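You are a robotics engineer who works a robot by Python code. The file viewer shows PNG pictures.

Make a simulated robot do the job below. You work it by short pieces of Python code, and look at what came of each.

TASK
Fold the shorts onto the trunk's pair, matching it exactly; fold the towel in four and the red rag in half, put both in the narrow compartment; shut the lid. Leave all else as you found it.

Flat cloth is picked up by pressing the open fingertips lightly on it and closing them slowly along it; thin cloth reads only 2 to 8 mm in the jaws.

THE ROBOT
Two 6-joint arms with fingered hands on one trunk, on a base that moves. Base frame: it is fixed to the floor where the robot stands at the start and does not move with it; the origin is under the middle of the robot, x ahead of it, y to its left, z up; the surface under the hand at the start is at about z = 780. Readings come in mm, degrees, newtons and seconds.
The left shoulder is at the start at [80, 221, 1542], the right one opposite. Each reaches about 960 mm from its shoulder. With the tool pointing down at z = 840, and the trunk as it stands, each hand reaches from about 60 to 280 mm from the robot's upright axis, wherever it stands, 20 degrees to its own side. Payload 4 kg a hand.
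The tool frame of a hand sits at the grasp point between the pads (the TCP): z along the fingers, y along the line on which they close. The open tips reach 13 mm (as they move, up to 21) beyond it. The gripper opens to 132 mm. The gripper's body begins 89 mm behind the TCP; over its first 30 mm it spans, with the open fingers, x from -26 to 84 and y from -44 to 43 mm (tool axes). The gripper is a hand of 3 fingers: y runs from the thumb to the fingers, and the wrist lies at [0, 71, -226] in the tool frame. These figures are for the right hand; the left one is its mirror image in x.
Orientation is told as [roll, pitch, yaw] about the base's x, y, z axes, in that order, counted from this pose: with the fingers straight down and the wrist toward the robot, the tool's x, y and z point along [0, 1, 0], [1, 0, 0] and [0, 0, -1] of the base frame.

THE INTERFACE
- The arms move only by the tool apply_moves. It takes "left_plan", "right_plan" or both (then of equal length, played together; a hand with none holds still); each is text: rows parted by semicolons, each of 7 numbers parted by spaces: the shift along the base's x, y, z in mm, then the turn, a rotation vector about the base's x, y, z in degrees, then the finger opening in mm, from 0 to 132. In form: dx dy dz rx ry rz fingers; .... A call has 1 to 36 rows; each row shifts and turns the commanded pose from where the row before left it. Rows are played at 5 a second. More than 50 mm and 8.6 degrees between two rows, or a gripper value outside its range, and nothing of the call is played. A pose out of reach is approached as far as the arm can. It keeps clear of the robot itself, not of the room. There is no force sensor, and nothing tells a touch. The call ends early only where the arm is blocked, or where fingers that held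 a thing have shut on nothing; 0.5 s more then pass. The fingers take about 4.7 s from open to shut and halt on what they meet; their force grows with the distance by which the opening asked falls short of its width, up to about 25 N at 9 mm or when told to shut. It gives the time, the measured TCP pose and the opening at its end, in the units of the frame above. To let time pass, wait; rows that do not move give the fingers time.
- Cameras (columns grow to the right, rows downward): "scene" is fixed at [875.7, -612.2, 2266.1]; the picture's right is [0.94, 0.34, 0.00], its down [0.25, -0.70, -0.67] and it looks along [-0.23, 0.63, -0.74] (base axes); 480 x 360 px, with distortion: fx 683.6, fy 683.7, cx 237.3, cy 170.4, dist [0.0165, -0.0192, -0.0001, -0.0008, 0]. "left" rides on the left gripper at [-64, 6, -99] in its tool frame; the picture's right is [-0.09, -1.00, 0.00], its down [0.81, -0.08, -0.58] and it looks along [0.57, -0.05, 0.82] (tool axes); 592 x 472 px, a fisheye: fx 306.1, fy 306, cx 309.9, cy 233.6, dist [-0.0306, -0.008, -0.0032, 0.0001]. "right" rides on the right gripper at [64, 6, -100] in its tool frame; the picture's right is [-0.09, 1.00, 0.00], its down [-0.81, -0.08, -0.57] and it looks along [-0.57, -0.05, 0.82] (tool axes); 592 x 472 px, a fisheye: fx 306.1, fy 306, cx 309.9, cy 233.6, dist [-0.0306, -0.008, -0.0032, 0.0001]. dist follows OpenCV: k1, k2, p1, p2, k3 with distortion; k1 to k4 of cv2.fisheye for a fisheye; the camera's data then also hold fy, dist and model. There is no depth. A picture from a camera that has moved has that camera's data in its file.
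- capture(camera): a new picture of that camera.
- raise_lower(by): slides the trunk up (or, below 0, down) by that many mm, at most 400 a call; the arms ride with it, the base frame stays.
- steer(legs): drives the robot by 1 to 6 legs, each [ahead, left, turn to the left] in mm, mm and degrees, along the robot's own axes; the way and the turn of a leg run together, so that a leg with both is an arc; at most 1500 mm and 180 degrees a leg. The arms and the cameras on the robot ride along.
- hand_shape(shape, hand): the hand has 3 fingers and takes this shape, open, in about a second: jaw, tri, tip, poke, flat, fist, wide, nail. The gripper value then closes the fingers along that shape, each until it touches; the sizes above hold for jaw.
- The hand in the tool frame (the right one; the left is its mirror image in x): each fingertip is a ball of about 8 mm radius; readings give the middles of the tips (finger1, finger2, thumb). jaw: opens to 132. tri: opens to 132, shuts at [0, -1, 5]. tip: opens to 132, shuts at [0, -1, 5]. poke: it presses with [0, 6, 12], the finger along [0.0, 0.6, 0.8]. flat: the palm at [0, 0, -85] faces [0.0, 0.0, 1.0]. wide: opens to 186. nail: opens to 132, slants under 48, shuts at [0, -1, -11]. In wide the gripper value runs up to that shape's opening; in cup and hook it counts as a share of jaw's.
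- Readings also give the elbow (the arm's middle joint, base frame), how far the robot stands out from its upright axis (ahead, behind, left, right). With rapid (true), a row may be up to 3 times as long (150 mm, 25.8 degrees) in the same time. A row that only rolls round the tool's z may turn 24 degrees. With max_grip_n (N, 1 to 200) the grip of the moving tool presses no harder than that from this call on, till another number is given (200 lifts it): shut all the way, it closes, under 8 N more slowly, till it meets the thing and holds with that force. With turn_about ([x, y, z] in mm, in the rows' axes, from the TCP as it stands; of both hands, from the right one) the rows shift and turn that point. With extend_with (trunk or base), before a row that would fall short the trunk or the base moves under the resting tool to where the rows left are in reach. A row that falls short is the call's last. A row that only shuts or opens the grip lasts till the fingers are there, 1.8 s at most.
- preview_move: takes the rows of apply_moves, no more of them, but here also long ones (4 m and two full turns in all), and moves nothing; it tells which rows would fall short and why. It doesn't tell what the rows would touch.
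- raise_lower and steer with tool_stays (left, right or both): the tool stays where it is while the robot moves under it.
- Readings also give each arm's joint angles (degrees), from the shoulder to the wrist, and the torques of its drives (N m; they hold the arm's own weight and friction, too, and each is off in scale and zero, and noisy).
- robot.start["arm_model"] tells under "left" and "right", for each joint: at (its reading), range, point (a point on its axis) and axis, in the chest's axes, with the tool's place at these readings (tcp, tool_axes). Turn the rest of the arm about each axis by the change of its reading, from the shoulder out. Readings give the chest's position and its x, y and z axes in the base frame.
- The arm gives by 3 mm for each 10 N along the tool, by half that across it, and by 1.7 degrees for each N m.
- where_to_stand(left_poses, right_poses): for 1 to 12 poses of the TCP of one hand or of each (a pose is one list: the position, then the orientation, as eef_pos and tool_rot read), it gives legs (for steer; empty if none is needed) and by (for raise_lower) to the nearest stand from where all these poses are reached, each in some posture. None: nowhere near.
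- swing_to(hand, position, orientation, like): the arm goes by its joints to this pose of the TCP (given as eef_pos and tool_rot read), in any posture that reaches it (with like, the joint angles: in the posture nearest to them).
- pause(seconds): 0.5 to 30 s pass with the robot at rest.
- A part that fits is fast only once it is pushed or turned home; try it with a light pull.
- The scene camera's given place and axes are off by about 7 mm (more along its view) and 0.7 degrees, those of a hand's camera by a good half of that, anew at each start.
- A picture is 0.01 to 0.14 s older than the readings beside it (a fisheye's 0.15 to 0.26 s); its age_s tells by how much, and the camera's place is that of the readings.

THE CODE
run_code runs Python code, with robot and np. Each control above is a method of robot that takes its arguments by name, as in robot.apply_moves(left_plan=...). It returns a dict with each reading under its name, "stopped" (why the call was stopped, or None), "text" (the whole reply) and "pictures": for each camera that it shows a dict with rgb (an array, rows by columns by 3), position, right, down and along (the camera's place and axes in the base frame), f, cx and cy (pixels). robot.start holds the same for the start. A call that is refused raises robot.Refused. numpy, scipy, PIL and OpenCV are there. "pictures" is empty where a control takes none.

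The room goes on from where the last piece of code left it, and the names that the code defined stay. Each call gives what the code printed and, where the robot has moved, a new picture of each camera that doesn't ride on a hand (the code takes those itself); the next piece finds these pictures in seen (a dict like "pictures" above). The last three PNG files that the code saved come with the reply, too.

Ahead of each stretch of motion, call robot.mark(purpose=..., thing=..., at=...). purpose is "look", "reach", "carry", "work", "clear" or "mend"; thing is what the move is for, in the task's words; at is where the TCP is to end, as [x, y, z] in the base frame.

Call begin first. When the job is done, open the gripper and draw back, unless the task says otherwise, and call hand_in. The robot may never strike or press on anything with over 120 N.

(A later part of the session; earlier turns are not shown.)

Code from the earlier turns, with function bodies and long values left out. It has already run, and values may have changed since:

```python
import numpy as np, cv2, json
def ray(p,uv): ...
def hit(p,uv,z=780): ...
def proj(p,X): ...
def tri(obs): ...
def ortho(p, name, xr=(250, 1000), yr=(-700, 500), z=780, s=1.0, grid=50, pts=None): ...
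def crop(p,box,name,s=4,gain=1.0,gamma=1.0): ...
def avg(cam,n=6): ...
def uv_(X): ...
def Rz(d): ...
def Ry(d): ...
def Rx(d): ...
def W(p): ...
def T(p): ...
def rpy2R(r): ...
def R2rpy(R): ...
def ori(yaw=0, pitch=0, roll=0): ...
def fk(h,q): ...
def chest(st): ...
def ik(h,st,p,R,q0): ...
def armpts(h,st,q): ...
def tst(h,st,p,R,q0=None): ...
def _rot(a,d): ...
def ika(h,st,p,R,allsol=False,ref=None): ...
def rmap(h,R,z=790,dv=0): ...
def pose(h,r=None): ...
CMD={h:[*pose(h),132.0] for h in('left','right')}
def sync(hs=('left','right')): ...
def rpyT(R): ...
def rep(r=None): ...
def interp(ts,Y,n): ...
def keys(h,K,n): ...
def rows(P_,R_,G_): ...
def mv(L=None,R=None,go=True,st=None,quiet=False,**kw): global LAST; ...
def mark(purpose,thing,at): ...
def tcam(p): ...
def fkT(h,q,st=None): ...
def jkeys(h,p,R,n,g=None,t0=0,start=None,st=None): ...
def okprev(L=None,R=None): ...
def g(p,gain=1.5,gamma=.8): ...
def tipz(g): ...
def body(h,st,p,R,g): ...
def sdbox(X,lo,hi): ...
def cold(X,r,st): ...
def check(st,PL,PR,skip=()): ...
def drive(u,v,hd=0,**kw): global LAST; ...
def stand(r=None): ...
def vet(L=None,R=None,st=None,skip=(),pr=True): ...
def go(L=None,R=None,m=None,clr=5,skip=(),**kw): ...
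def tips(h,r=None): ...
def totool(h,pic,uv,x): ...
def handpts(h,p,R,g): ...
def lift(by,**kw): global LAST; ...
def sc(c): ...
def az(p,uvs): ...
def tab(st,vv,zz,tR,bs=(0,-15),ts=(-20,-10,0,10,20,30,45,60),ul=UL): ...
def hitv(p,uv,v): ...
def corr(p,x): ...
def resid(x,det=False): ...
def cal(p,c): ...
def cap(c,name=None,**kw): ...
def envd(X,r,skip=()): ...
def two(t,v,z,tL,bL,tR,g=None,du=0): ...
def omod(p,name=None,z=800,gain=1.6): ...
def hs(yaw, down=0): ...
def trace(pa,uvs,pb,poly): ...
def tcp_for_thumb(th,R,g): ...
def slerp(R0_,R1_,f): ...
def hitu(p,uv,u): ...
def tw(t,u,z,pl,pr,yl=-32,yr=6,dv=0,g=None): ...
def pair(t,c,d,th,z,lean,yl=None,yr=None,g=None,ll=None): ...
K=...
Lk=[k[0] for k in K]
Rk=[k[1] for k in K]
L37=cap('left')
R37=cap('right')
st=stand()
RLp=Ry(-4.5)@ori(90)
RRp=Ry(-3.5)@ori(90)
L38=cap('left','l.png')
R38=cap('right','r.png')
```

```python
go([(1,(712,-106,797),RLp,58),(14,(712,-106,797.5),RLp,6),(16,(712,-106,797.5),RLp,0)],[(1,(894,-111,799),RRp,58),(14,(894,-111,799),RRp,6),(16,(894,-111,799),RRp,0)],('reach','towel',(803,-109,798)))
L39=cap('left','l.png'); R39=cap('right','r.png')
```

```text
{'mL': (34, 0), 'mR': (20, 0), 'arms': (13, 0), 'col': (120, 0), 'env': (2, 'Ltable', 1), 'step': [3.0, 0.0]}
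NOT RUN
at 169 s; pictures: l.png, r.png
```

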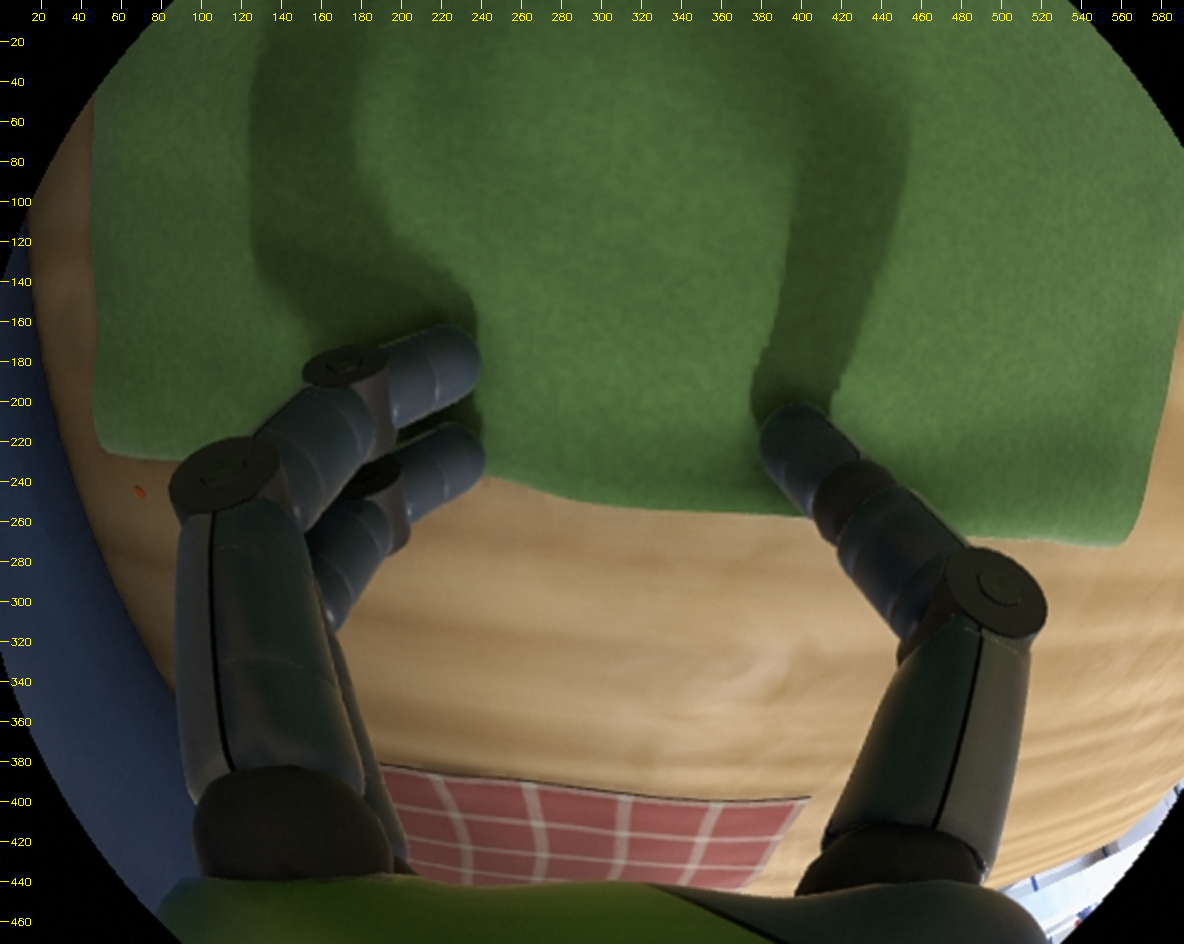

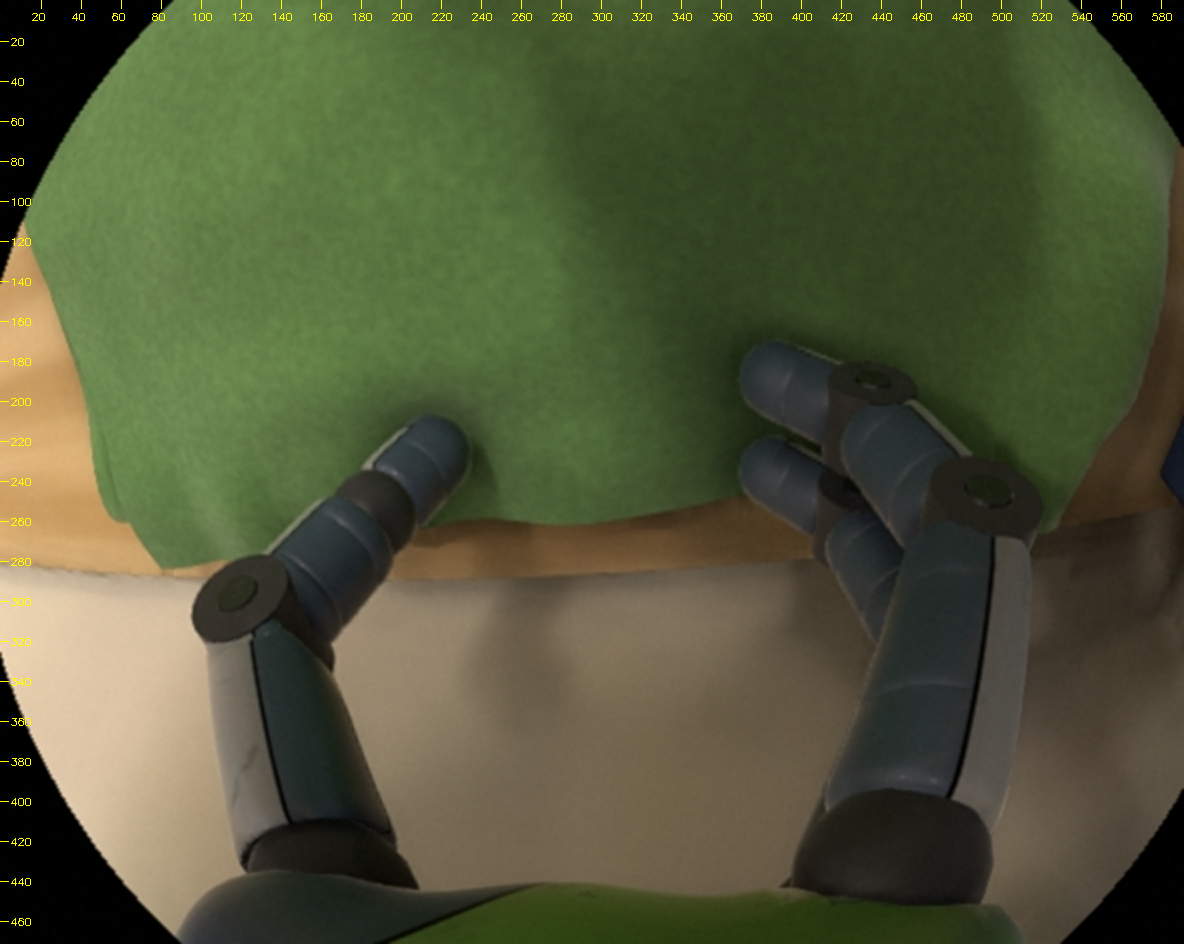

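```python
go([(1,(712,-106,797),RLp,58),(14,(712,-106,797.5),RLp,6),(16,(712,-106,797.5),RLp,0)],[(1,(894,-111,799),RRp,58),(14,(894,-111,799),RRp,6),(16,(894,-111,799),RRp,0)],('reach','towel',(803,-109,798)),skip=('table',))
L39=cap('left','l.png'); R39=cap('right','r.png')
```

```text
{'mL': (34, 0), 'mR': (20, 0), 'arms': (13, 0), 'col': (120, 0), 'env': (19, 'Rwallb', 0), 'step': [3.0, 0.0]}
t 173.3 stopped None stand (256.6, -114.3, 0.3, 1375.0)
  left [ 712.2 -106.2  798.1] [-4.6 -0.3 90.3] dev [ 0.2 -0.2  0.6] grip 16.2 tipz [788.2 786.1 790.5] q [-22.   1. 100.  35. -81. 111.] tq [-2.9  8.9  3.2  0.4  0.   0. ]
  right [ 894.  -110.9  800.9] [-3.6 -0.1 90.3] dev [-0.   0.1  1.9] grip 22.1 tipz [789.  789.9 791.9] q [-28.  44.  35. -36. -96. -59.] tq [ 0.7 21.   4.4 -0.2  0.4  0.3]
at 173 s; pictures: scene, l.png, r.png
```

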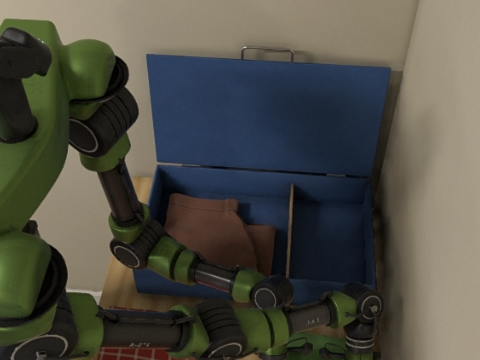

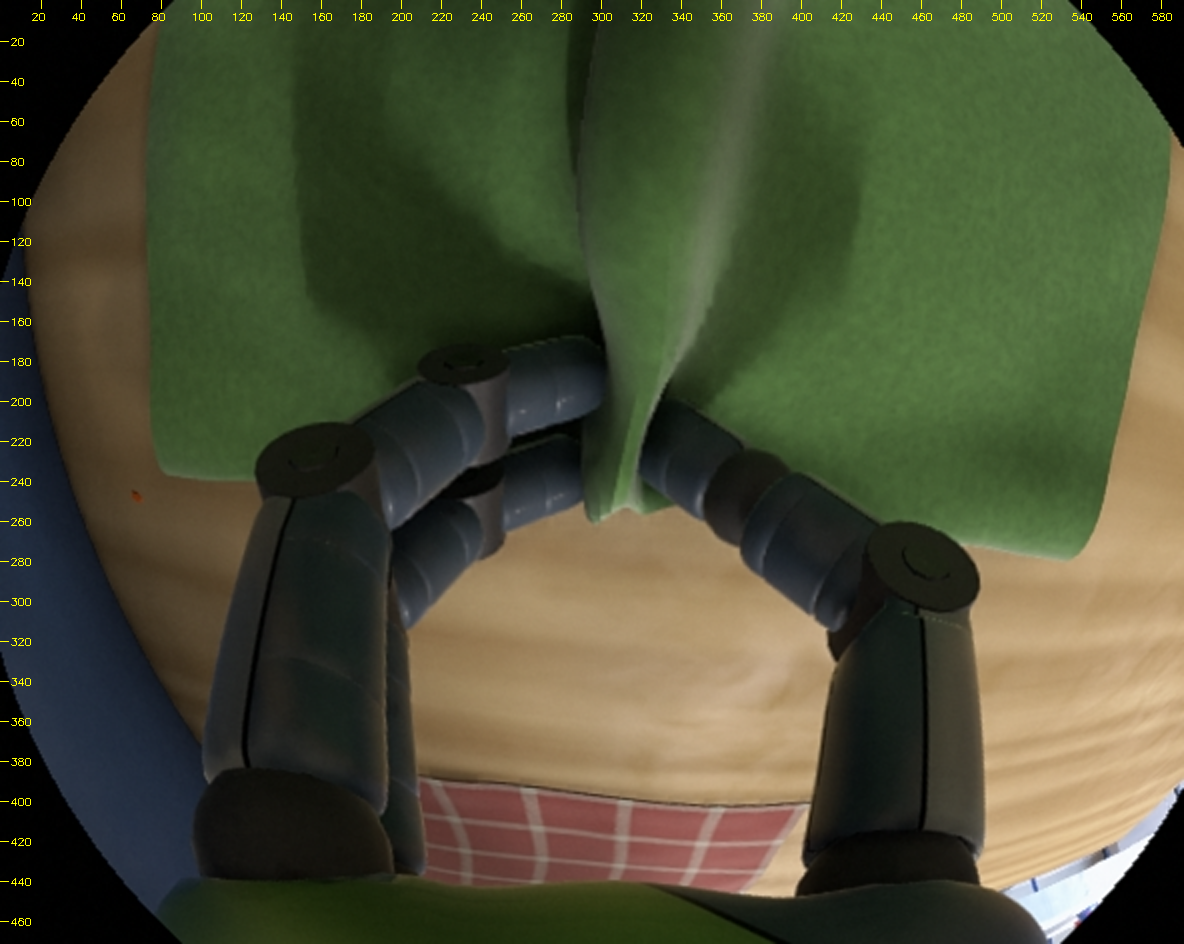

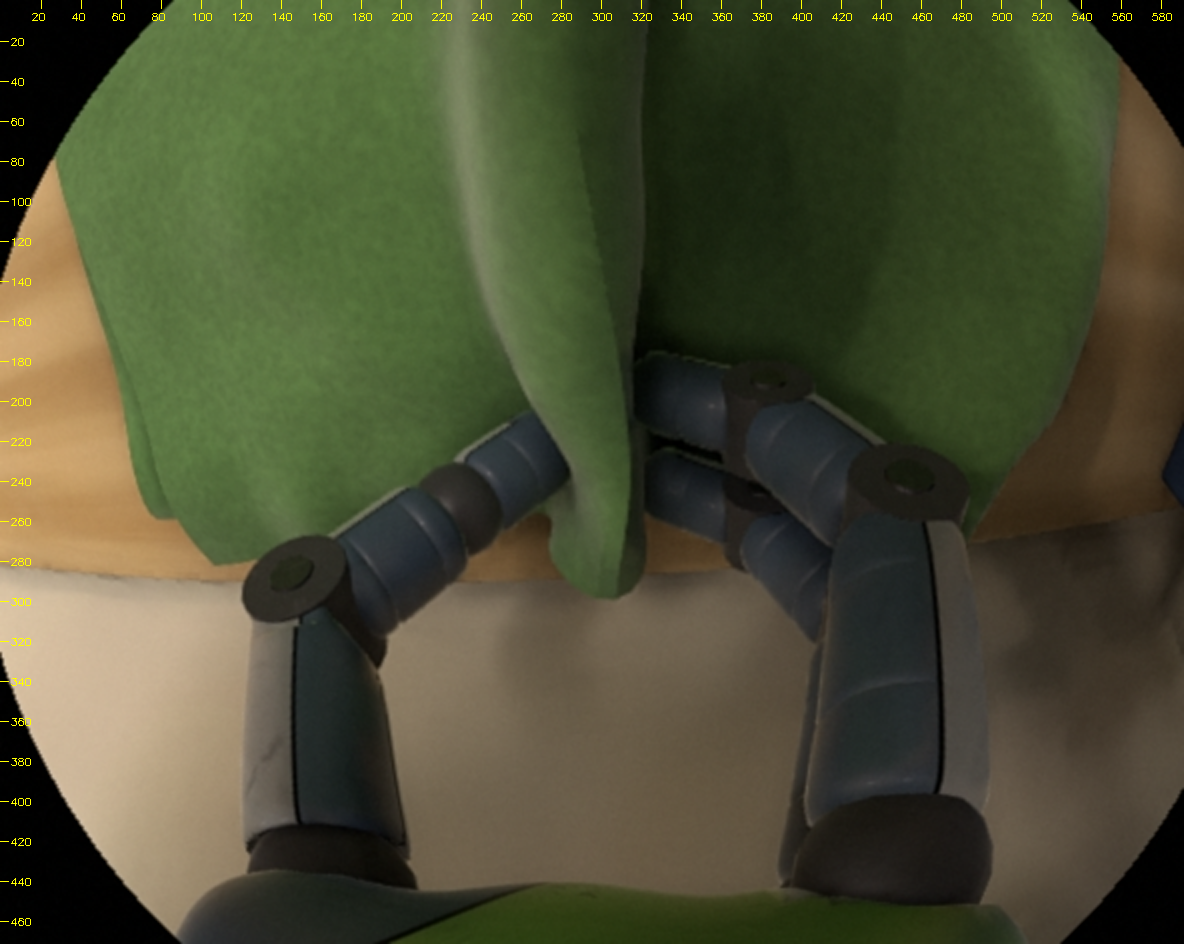

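```python
mark('work','towel',(803,-109,960))
lift(160)
print(CMD['left'][0],CMD['right'][0],CMD['left'][2])
L40=cap('left','l.png'); R40=cap('right','r.png')
```

```text
t 175.9 stopped None stand (256.6, -114.3, 0.3, 1534.5)
  left [ 712.9 -106.   955.2] [-4.5  0.2 90.3] dev [ 0.9 -0.  -1.8] grip 15.8 tipz [945.2 943.1 947.7] q [-22.   0.  99.  36. -80. 111.] tq [-1.8 10.1  4.2  0.5 -0.   0.2]
  right [ 894.  -111.4  957.3] [-3.4  0.2 90.2] dev [ 0.  -0.4 -1.2] grip 21.4 tipz [945.4 946.2 948.3] q [-28.  44.  34. -36. -96. -59.] tq [-0.  24.6  7.  -0.6  0.2  0.3]
[ 712. -106.  957.] [ 894.  -111.   958.5] 0.0
at 177 s; pictures: scene, l.png, r.png
```

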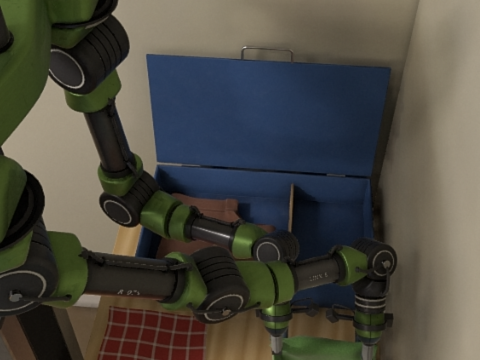

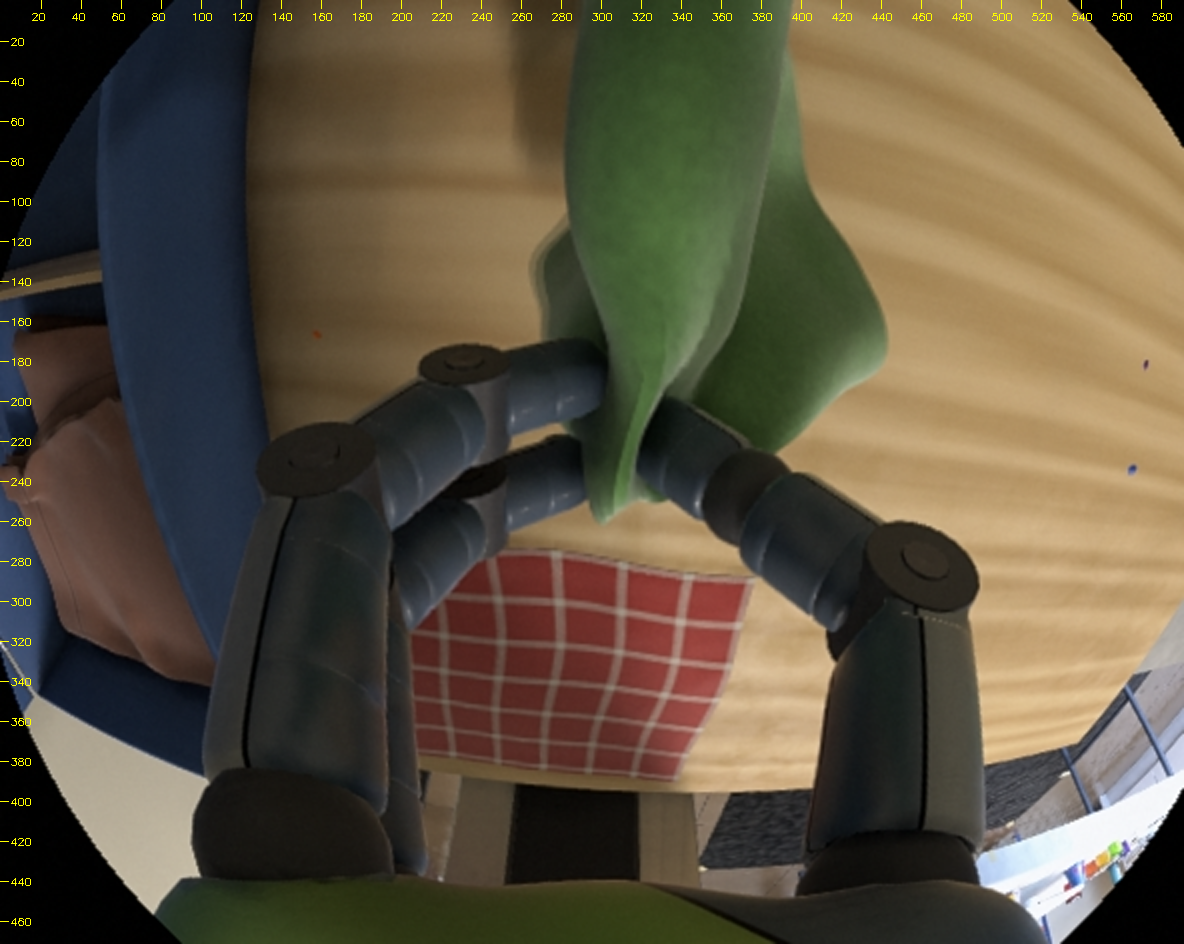

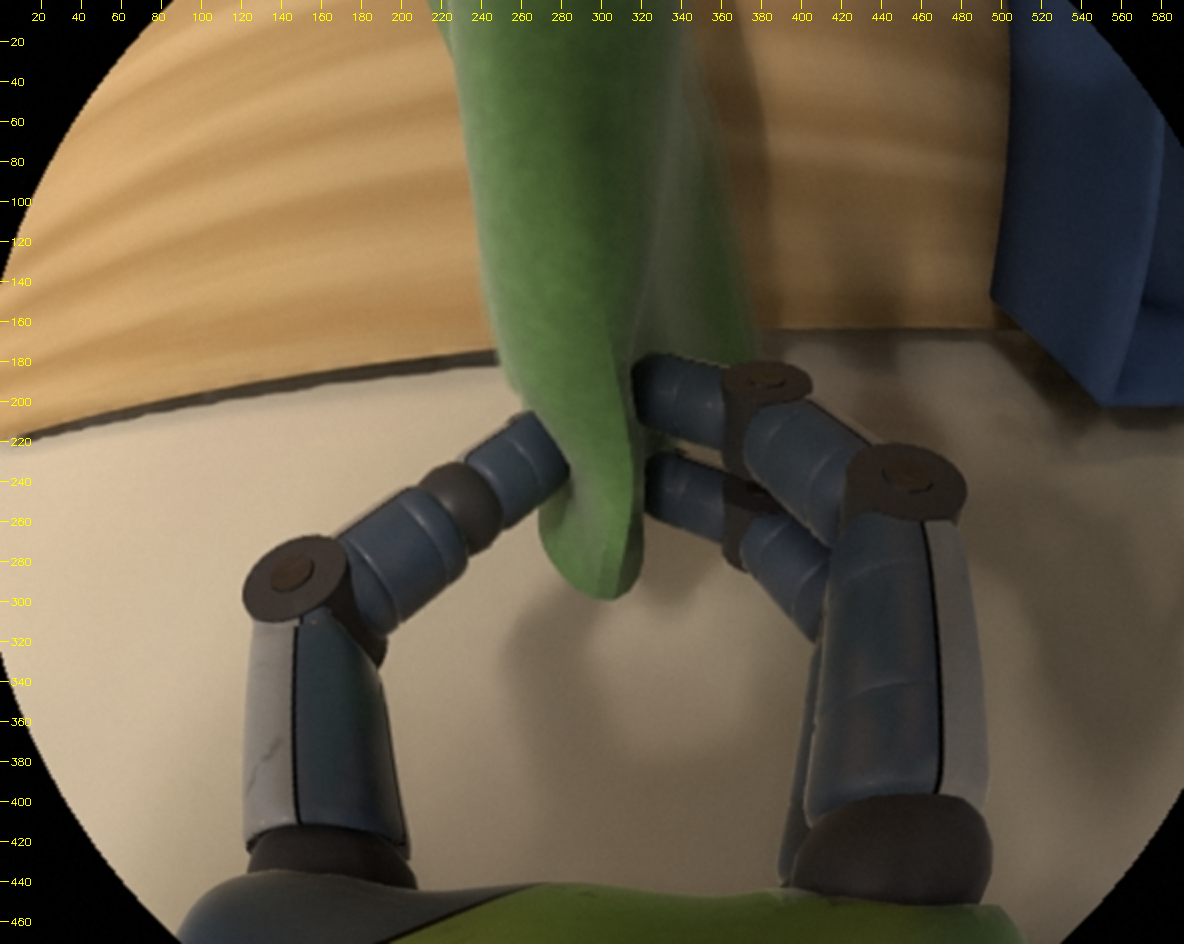

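```python
def pr2(t,c,d,th,z,p,lean=0,g=None,dz=0):
    e=np.array([-np.sin(np.radians(th)),np.cos(np.radians(th))]); c=np.array(c,float)
    R_=Ry(-lean)@ori(th,p)
    return (t,(*(c+d/2*e),z+dz/2),R_,g),(t,(*(c-d/2*e),z-dz/2),R_,g)
def LR(K): return [k[0] for k in K],[k[1] for k in K]
K=[pr2(6,(795,-108),183,62,966,-18,7),pr2(12,(805,-85),183,28,1005,-40,6),pr2(16,(818,-45),183,7,1050,-53,2),pr2(20,(825,14),183,0,1065,-57,0)]
Lk,Rk=LR(K); vet(Lk,Rk); print(okprev(Lk,Rk))
o,d=ray(L40,[(443,172)]) if False else (None,None)
for z in (820,840,860,880,900): print(z,hit(L40,[(443,172),(266,135)],z).round(0).tolist())
```

```text
{'mL': (14, 9), 'mR': (11, 6), 'arms': (9, 10), 'col': (106, 15), 'env': (19, 'Rwallb', 0), 'step': [22.1, 7.4]}
True
820 [[700.0, -226.0, 820.0], [714.0, -70.0, 820.0]]
840 [[706.0, -215.0, 840.0], [718.0, -72.0, 840.0]]
860 [[711.0, -205.0, 860.0], [723.0, -75.0, 860.0]]
880 [[717.0, -194.0, 880.0], [727.0, -77.0, 880.0]]
900 [[723.0, -184.0, 900.0], [732.0, -79.0, 900.0]]
at 178 s; pictures: scene
```

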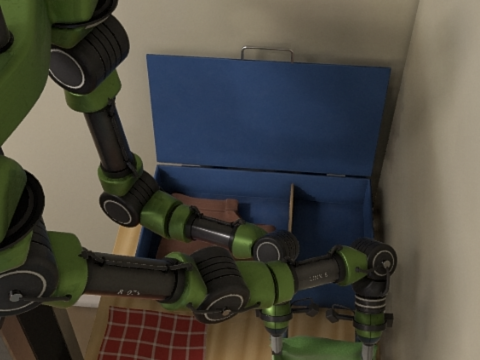

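```python
go(Lk,Rk,('carry','towel',(845,265,1065)))
L41=cap('left','l.png'); R41=cap('right','r.png'); S41=cap('scene'); crop(S41,(240,180,420,360),'s.png',5,gain=1.4)
```

```text
{'mL': (14, 9), 'mR': (11, 6), 'arms': (9, 10), 'col': (106, 15), 'env': (19, 'Rwallb', 0), 'step': [22.1, 7.4]}
t 182.6 stopped None stand (256.6, -114.3, 0.3, 1534.5)
  left [ 825.1  104.8 1063.9] [ -0.7 -56.6   0.7] dev [ 0.1 -0.7 -1.1] grip 11.9 tipz [1062.8 1063.8 1050.1] q [ -1.  -5. 116.   0. -95.   1.] tq [-0.7  8.9  4.2 -0.7  0.4  0.1]
  right [ 824.3  -78.2 1064.8] [ -0.7 -56.7   0.7] dev [-0.7 -0.7 -0.2] grip 18.2 tipz [1065.1 1065.4 1046.4] q [-37.   8. 102. -10. -96.  35.] tq [ 1.5 15.   7.3 -0.6  0.7  0.4]
at 183 s; pictures: scene, l.png, r.png, s.png
```

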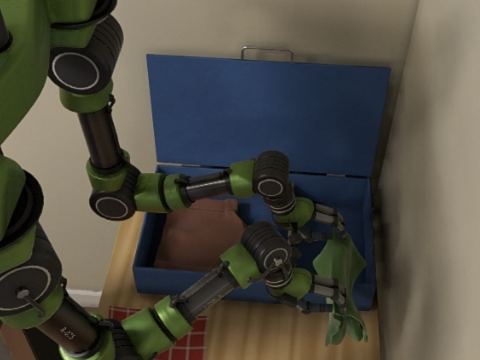

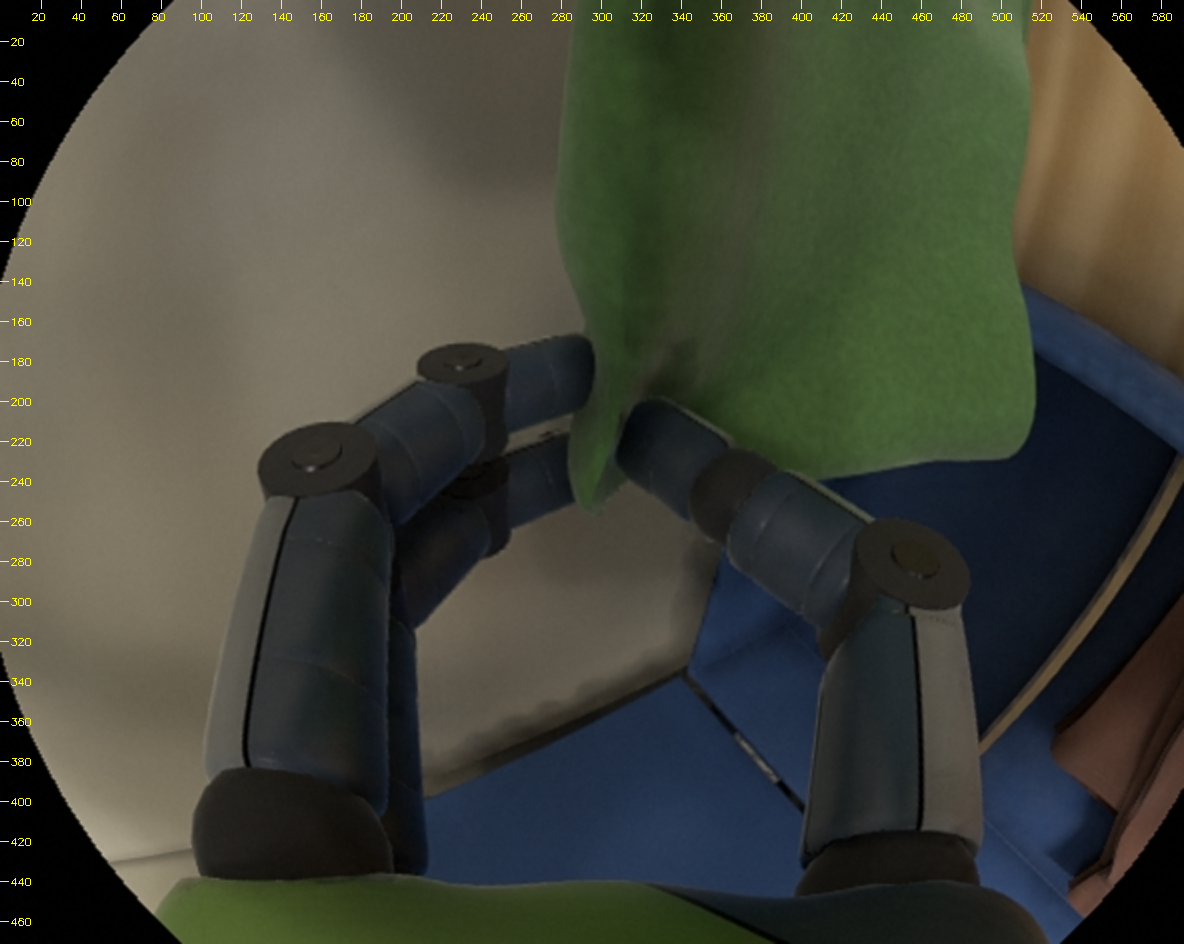

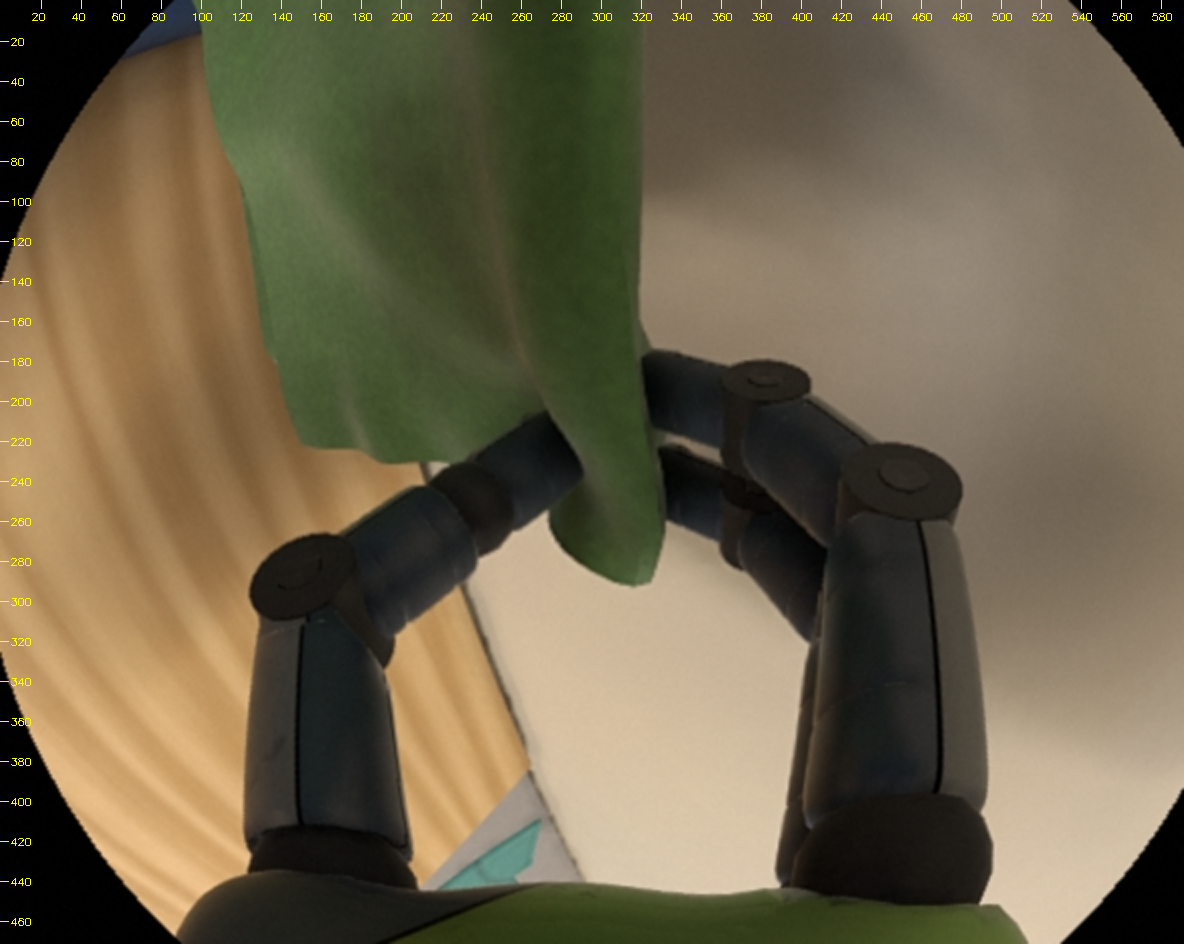

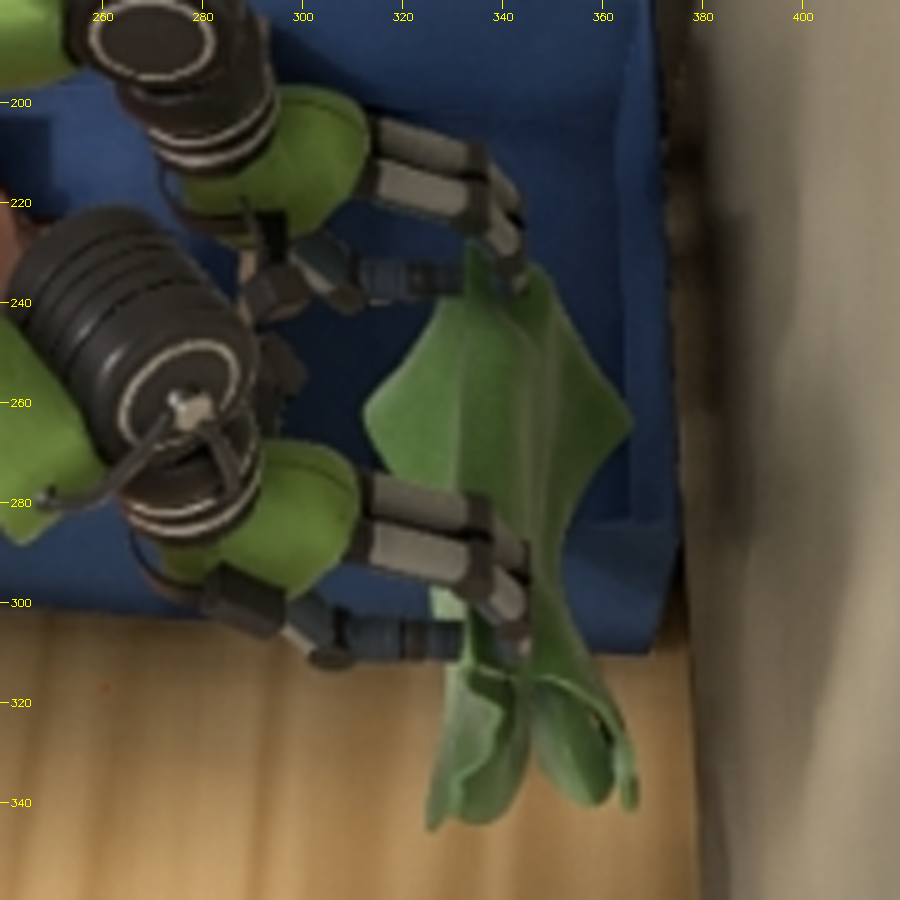

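```python
print(tri([(L41,(513,220)),(S41,(312.5,261))]))
print(tri([(R41,(151,222)),(S41,(325.5,345.5))]))
print(tri([(R41,(151,222)),(S41,(334,344))]))
print(tri([(R41,(190,230)),(S41,(325.5,345.5))]))
for z in (920,940,960,980): print(z,hit(S41,[(366,264),(366,341),(358,340),(334,344),(325.5,345.5)],z).round(0).tolist())
S41=cap('scene',n=8); crop(S41,(300,220,380,355),'s.png',9,gain=1.6)
```

```text
(array([781.4, 110.1, 948.3]), [0.9, 0.9])
(array([ 812.8, -103.4,  944.6]), [0.3, 0.3])
(array([ 821.9, -101.9,  945.4]), [9.5, 9.5])
(array([ 818.7, -113.1,  969.8]), [8.5, 8.5])
920 [[911.0, 133.0, 920.0], [903.0, -71.0, 920.0], [886.0, -70.0, 920.0], [834.0, -85.0, 920.0], [815.0, -90.0, 920.0]]
940 [[908.0, 119.0, 940.0], [900.0, -82.0, 940.0], [883.0, -81.0, 940.0], [832.0, -96.0, 940.0], [814.0, -101.0, 940.0]]
960 [[905.0, 105.0, 960.0], [897.0, -94.0, 960.0], [880.0, -93.0, 960.0], [830.0, -107.0, 960.0], [812.0, -112.0, 960.0]]
980 [[902.0, 90.0, 980.0], [894.0, -105.0, 980.0], [877.0, -104.0, 980.0], [827.0, -118.0, 980.0], [810.0, -123.0, 980.0]]
at 183 s; pictures: s.png
```

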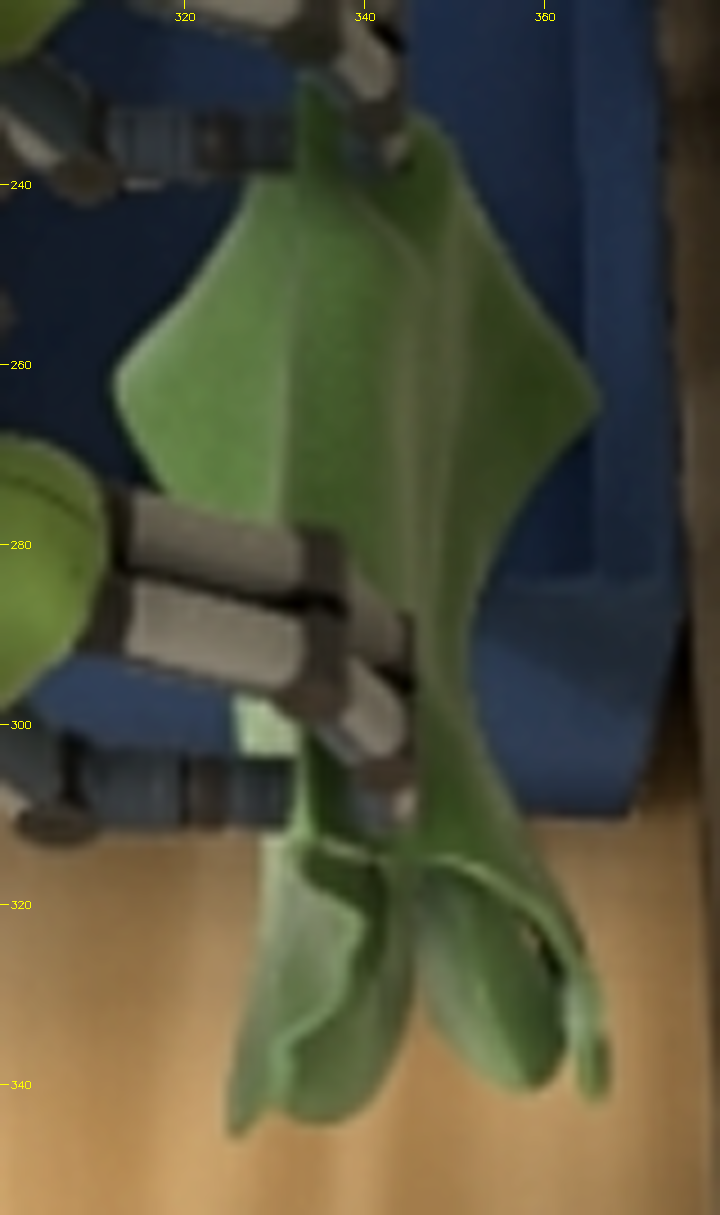

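```python
print('near before',hit(L38,[(50,221),(564,271)],788).round(0).tolist())
print('near after ',hit(L39,[(80,233),(539,278)],788).round(0).tolist())
print('far before',hit(R38,[(80,283),(57,259)],785).round(0).tolist())
print('far after ',hit(R39,[(107,281),(77,258)],785).round(0).tolist())
print('left edges',hit(R38,[(584,150),(570,195)],792).round(0).tolist(),hit(R39,[(552,130),(538,190)],792).round(0).tolist())
print(tips('left'),tips('right'))
crop(L40,(200,60,470,290),'l.png',4,gain=1.5)
```

```text
near before [[690.0, 56.0, 788.0], [685.0, -285.0, 788.0]]
near after  [[686.0, 25.0, 788.0], [681.0, -256.0, 788.0]]
far before [[945.0, -284.0, 785.0], [920.0, -294.0, 785.0]]
far after  [[941.0, -249.0, 785.0], [919.0, -266.0, 785.0]]
left edges [[863.0, 45.0, 792.0], [893.0, 44.0, 792.0]] [[855.0, 12.0, 792.0], [888.0, 12.0, 792.0]]
[[ 836.39225721   92.87769518 1070.83293017]
 [ 836.39516881  115.9850615  1071.84268917]
 [ 821.42858793  104.46206889 1058.08652334]] [[ 834.99477258  -65.74357463 1073.13812112]
 [ 834.37892429  -90.84376827 1073.38512406]
 [ 818.25781973  -78.50285898 1054.44226404]]
at 183 s; pictures: l.png
```

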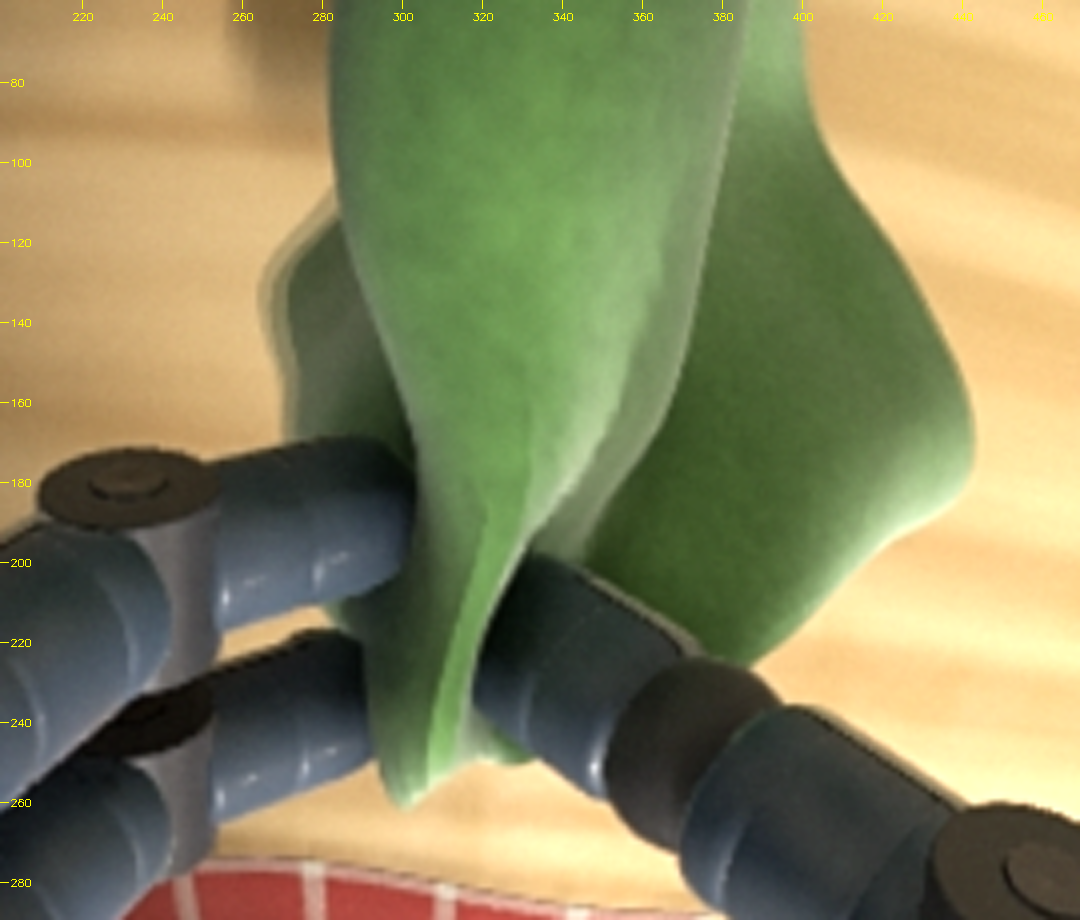

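```python
K=[pr2(4,(830,-50),183,0,1020,-56),pr2(8,(825,-70),183,0,925,-48),pr2(10,(795,-70),183,0,898,-45),pr2(14,(715,-70),183,0,878,-42),pr2(18,(650,-70),183,0,842,-35),pr2(21,(618,-70),183,0,816,-30)]
Lk,Rk=LR(K); vet(Lk,Rk)
Lk,Rk=LR(K[:4]); go(Lk,Rk,('work','towel',(618,-70,816)))
L42=cap('left','l.png'); R42=cap('right','r.png'); S42=cap('scene'); crop(S42,(200,240,400,360),'s.png',5,gain=1.4)
```

```text
{'mL': (21, 0), 'mR': (19, 0), 'arms': (11, 0), 'col': (75, 17), 'env': (19, 'Ltable', 21), 'step': [27.3, 2.5]}
{'mL': (21, 0), 'mR': (19, 0), 'arms': (11, 0), 'col': (81, 14), 'env': (50, 'Ltfront', 12), 'step': [27.3, 2.5]}
t 187.0 stopped None stand (256.6, -114.3, 0.3, 1534.5)
  left [715.2  21.1 877.2] [ -0.1 -41.9   0.2] dev [ 0.2 -0.4 -0.8] grip 11.6 tipz [873.6 874.1 863.7] q [-18. -12.  97.  -0. -83.  18.] tq [-2.2  5.1  3.9 -0.7 -0.   0.1]
  right [ 714.5 -161.8  878.1] [ -0.4 -42.    0.7] dev [-0.5 -0.3  0.1] grip 16.8 tipz [875.2 874.8 860.1] q [-31.  -8.  93.  -1. -84.  31.] tq [ 0.6  8.6  7.4 -0.4  0.4  0.5]
at 187 s; pictures: scene, l.png, r.png, s.png
```

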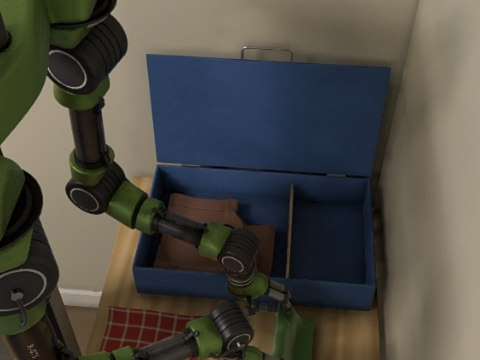

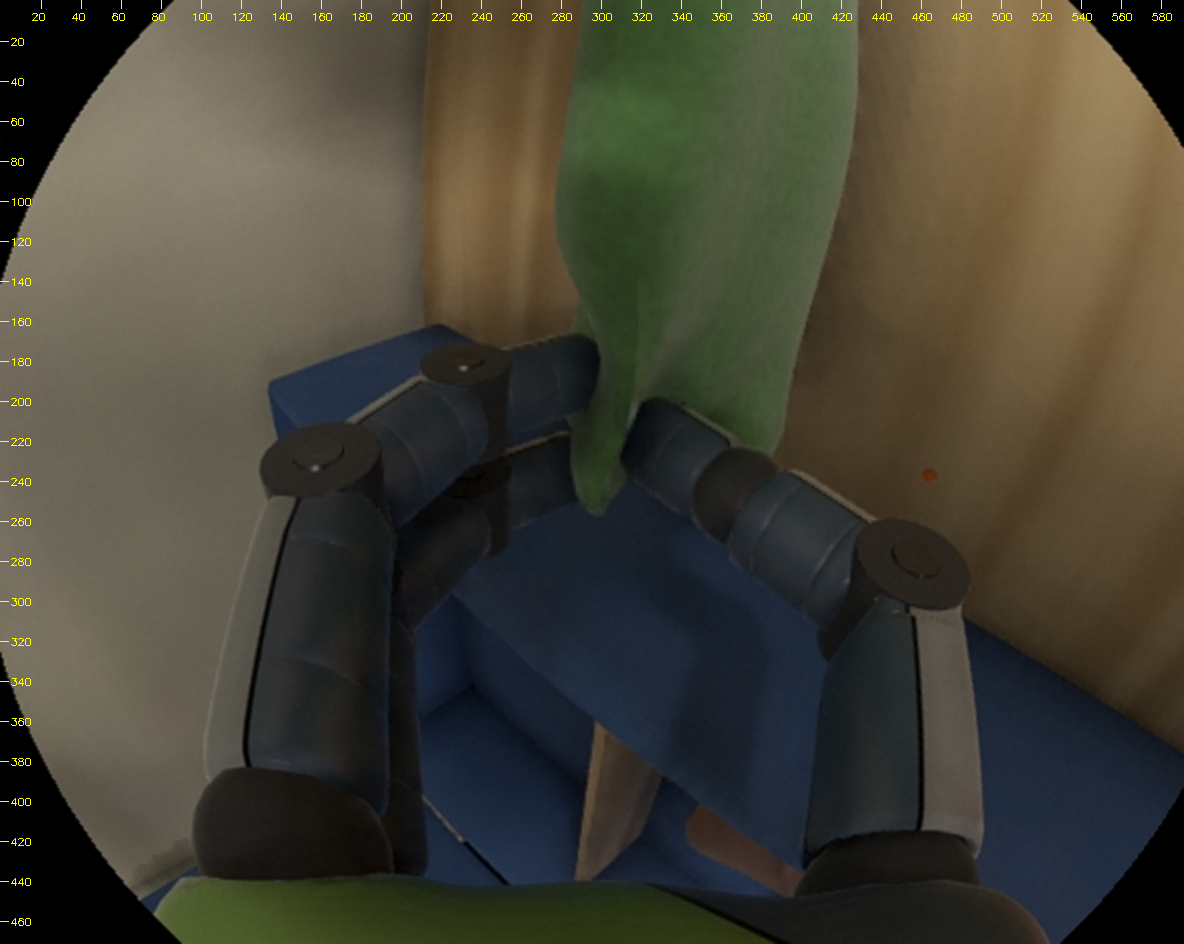

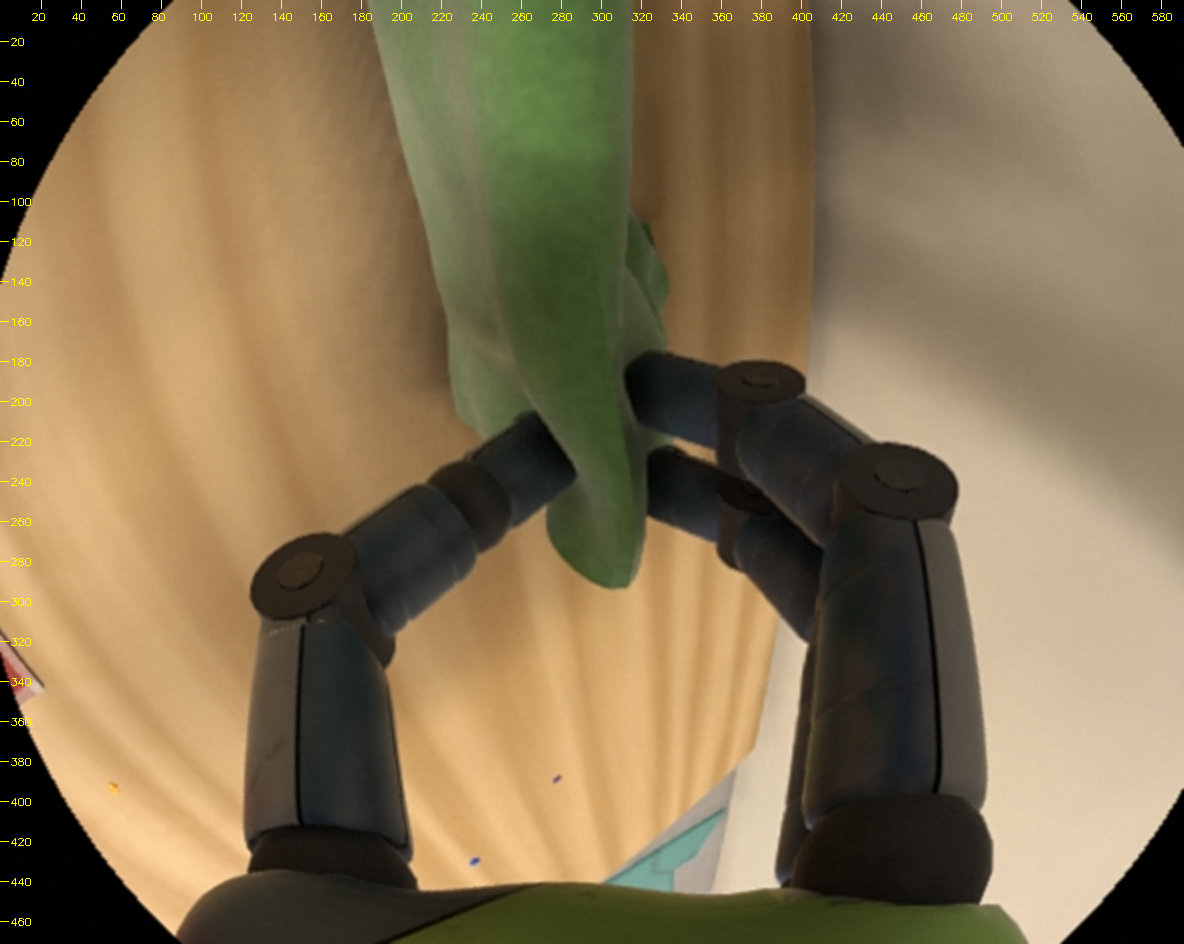

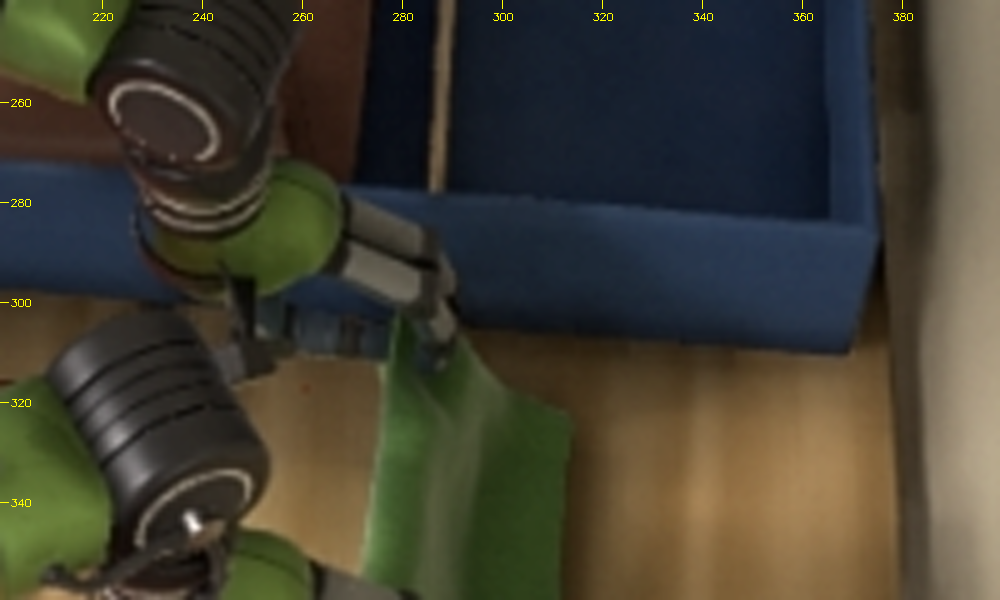

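```python
K=[pr2(4,(650,-70),183,0,842,-35),pr2(7,(616,-70),183,0,816,-28)]
Lk,Rk=LR(K); go(Lk,Rk,('work','towel',(616,-70,816)))
L43=cap('left','l.png'); R43=cap('right','r.png'); S43=cap('scene'); crop(S43,(200,240,400,360),'s.png',5,gain=1.4)
```

```text
{'mL': (27, 7), 'mR': (28, 6), 'arms': (11, 0), 'col': (75, 3), 'env': (19, 'Ltable', 7), 'step': [24.6, 2.9]}
t 189.0 stopped None stand (256.6, -114.3, 0.3, 1534.5)
  left [616.1  21.  815.7] [  0.1 -28.3   0.4] dev [ 0.1 -0.5 -0.3] grip 11.6 tipz [809.3 809.6 802.5] q [-21. -17.  93.   4. -88.  20.] tq [-2.2  1.2  1.9 -0.4 -0.6  0.2]
  right [ 615.4 -162.   816. ] [ -0.1 -28.2   0.3] dev [-0.6 -0.5  0. ] grip 15.8 tipz [811.1 809.8 798.9] q [-36. -11.  89.   7. -87.  35.] tq [ 0.4  6.4  5.5 -0.1 -0.1  0.5]
at 189 s; pictures: scene, l.png, r.png, s.png
```

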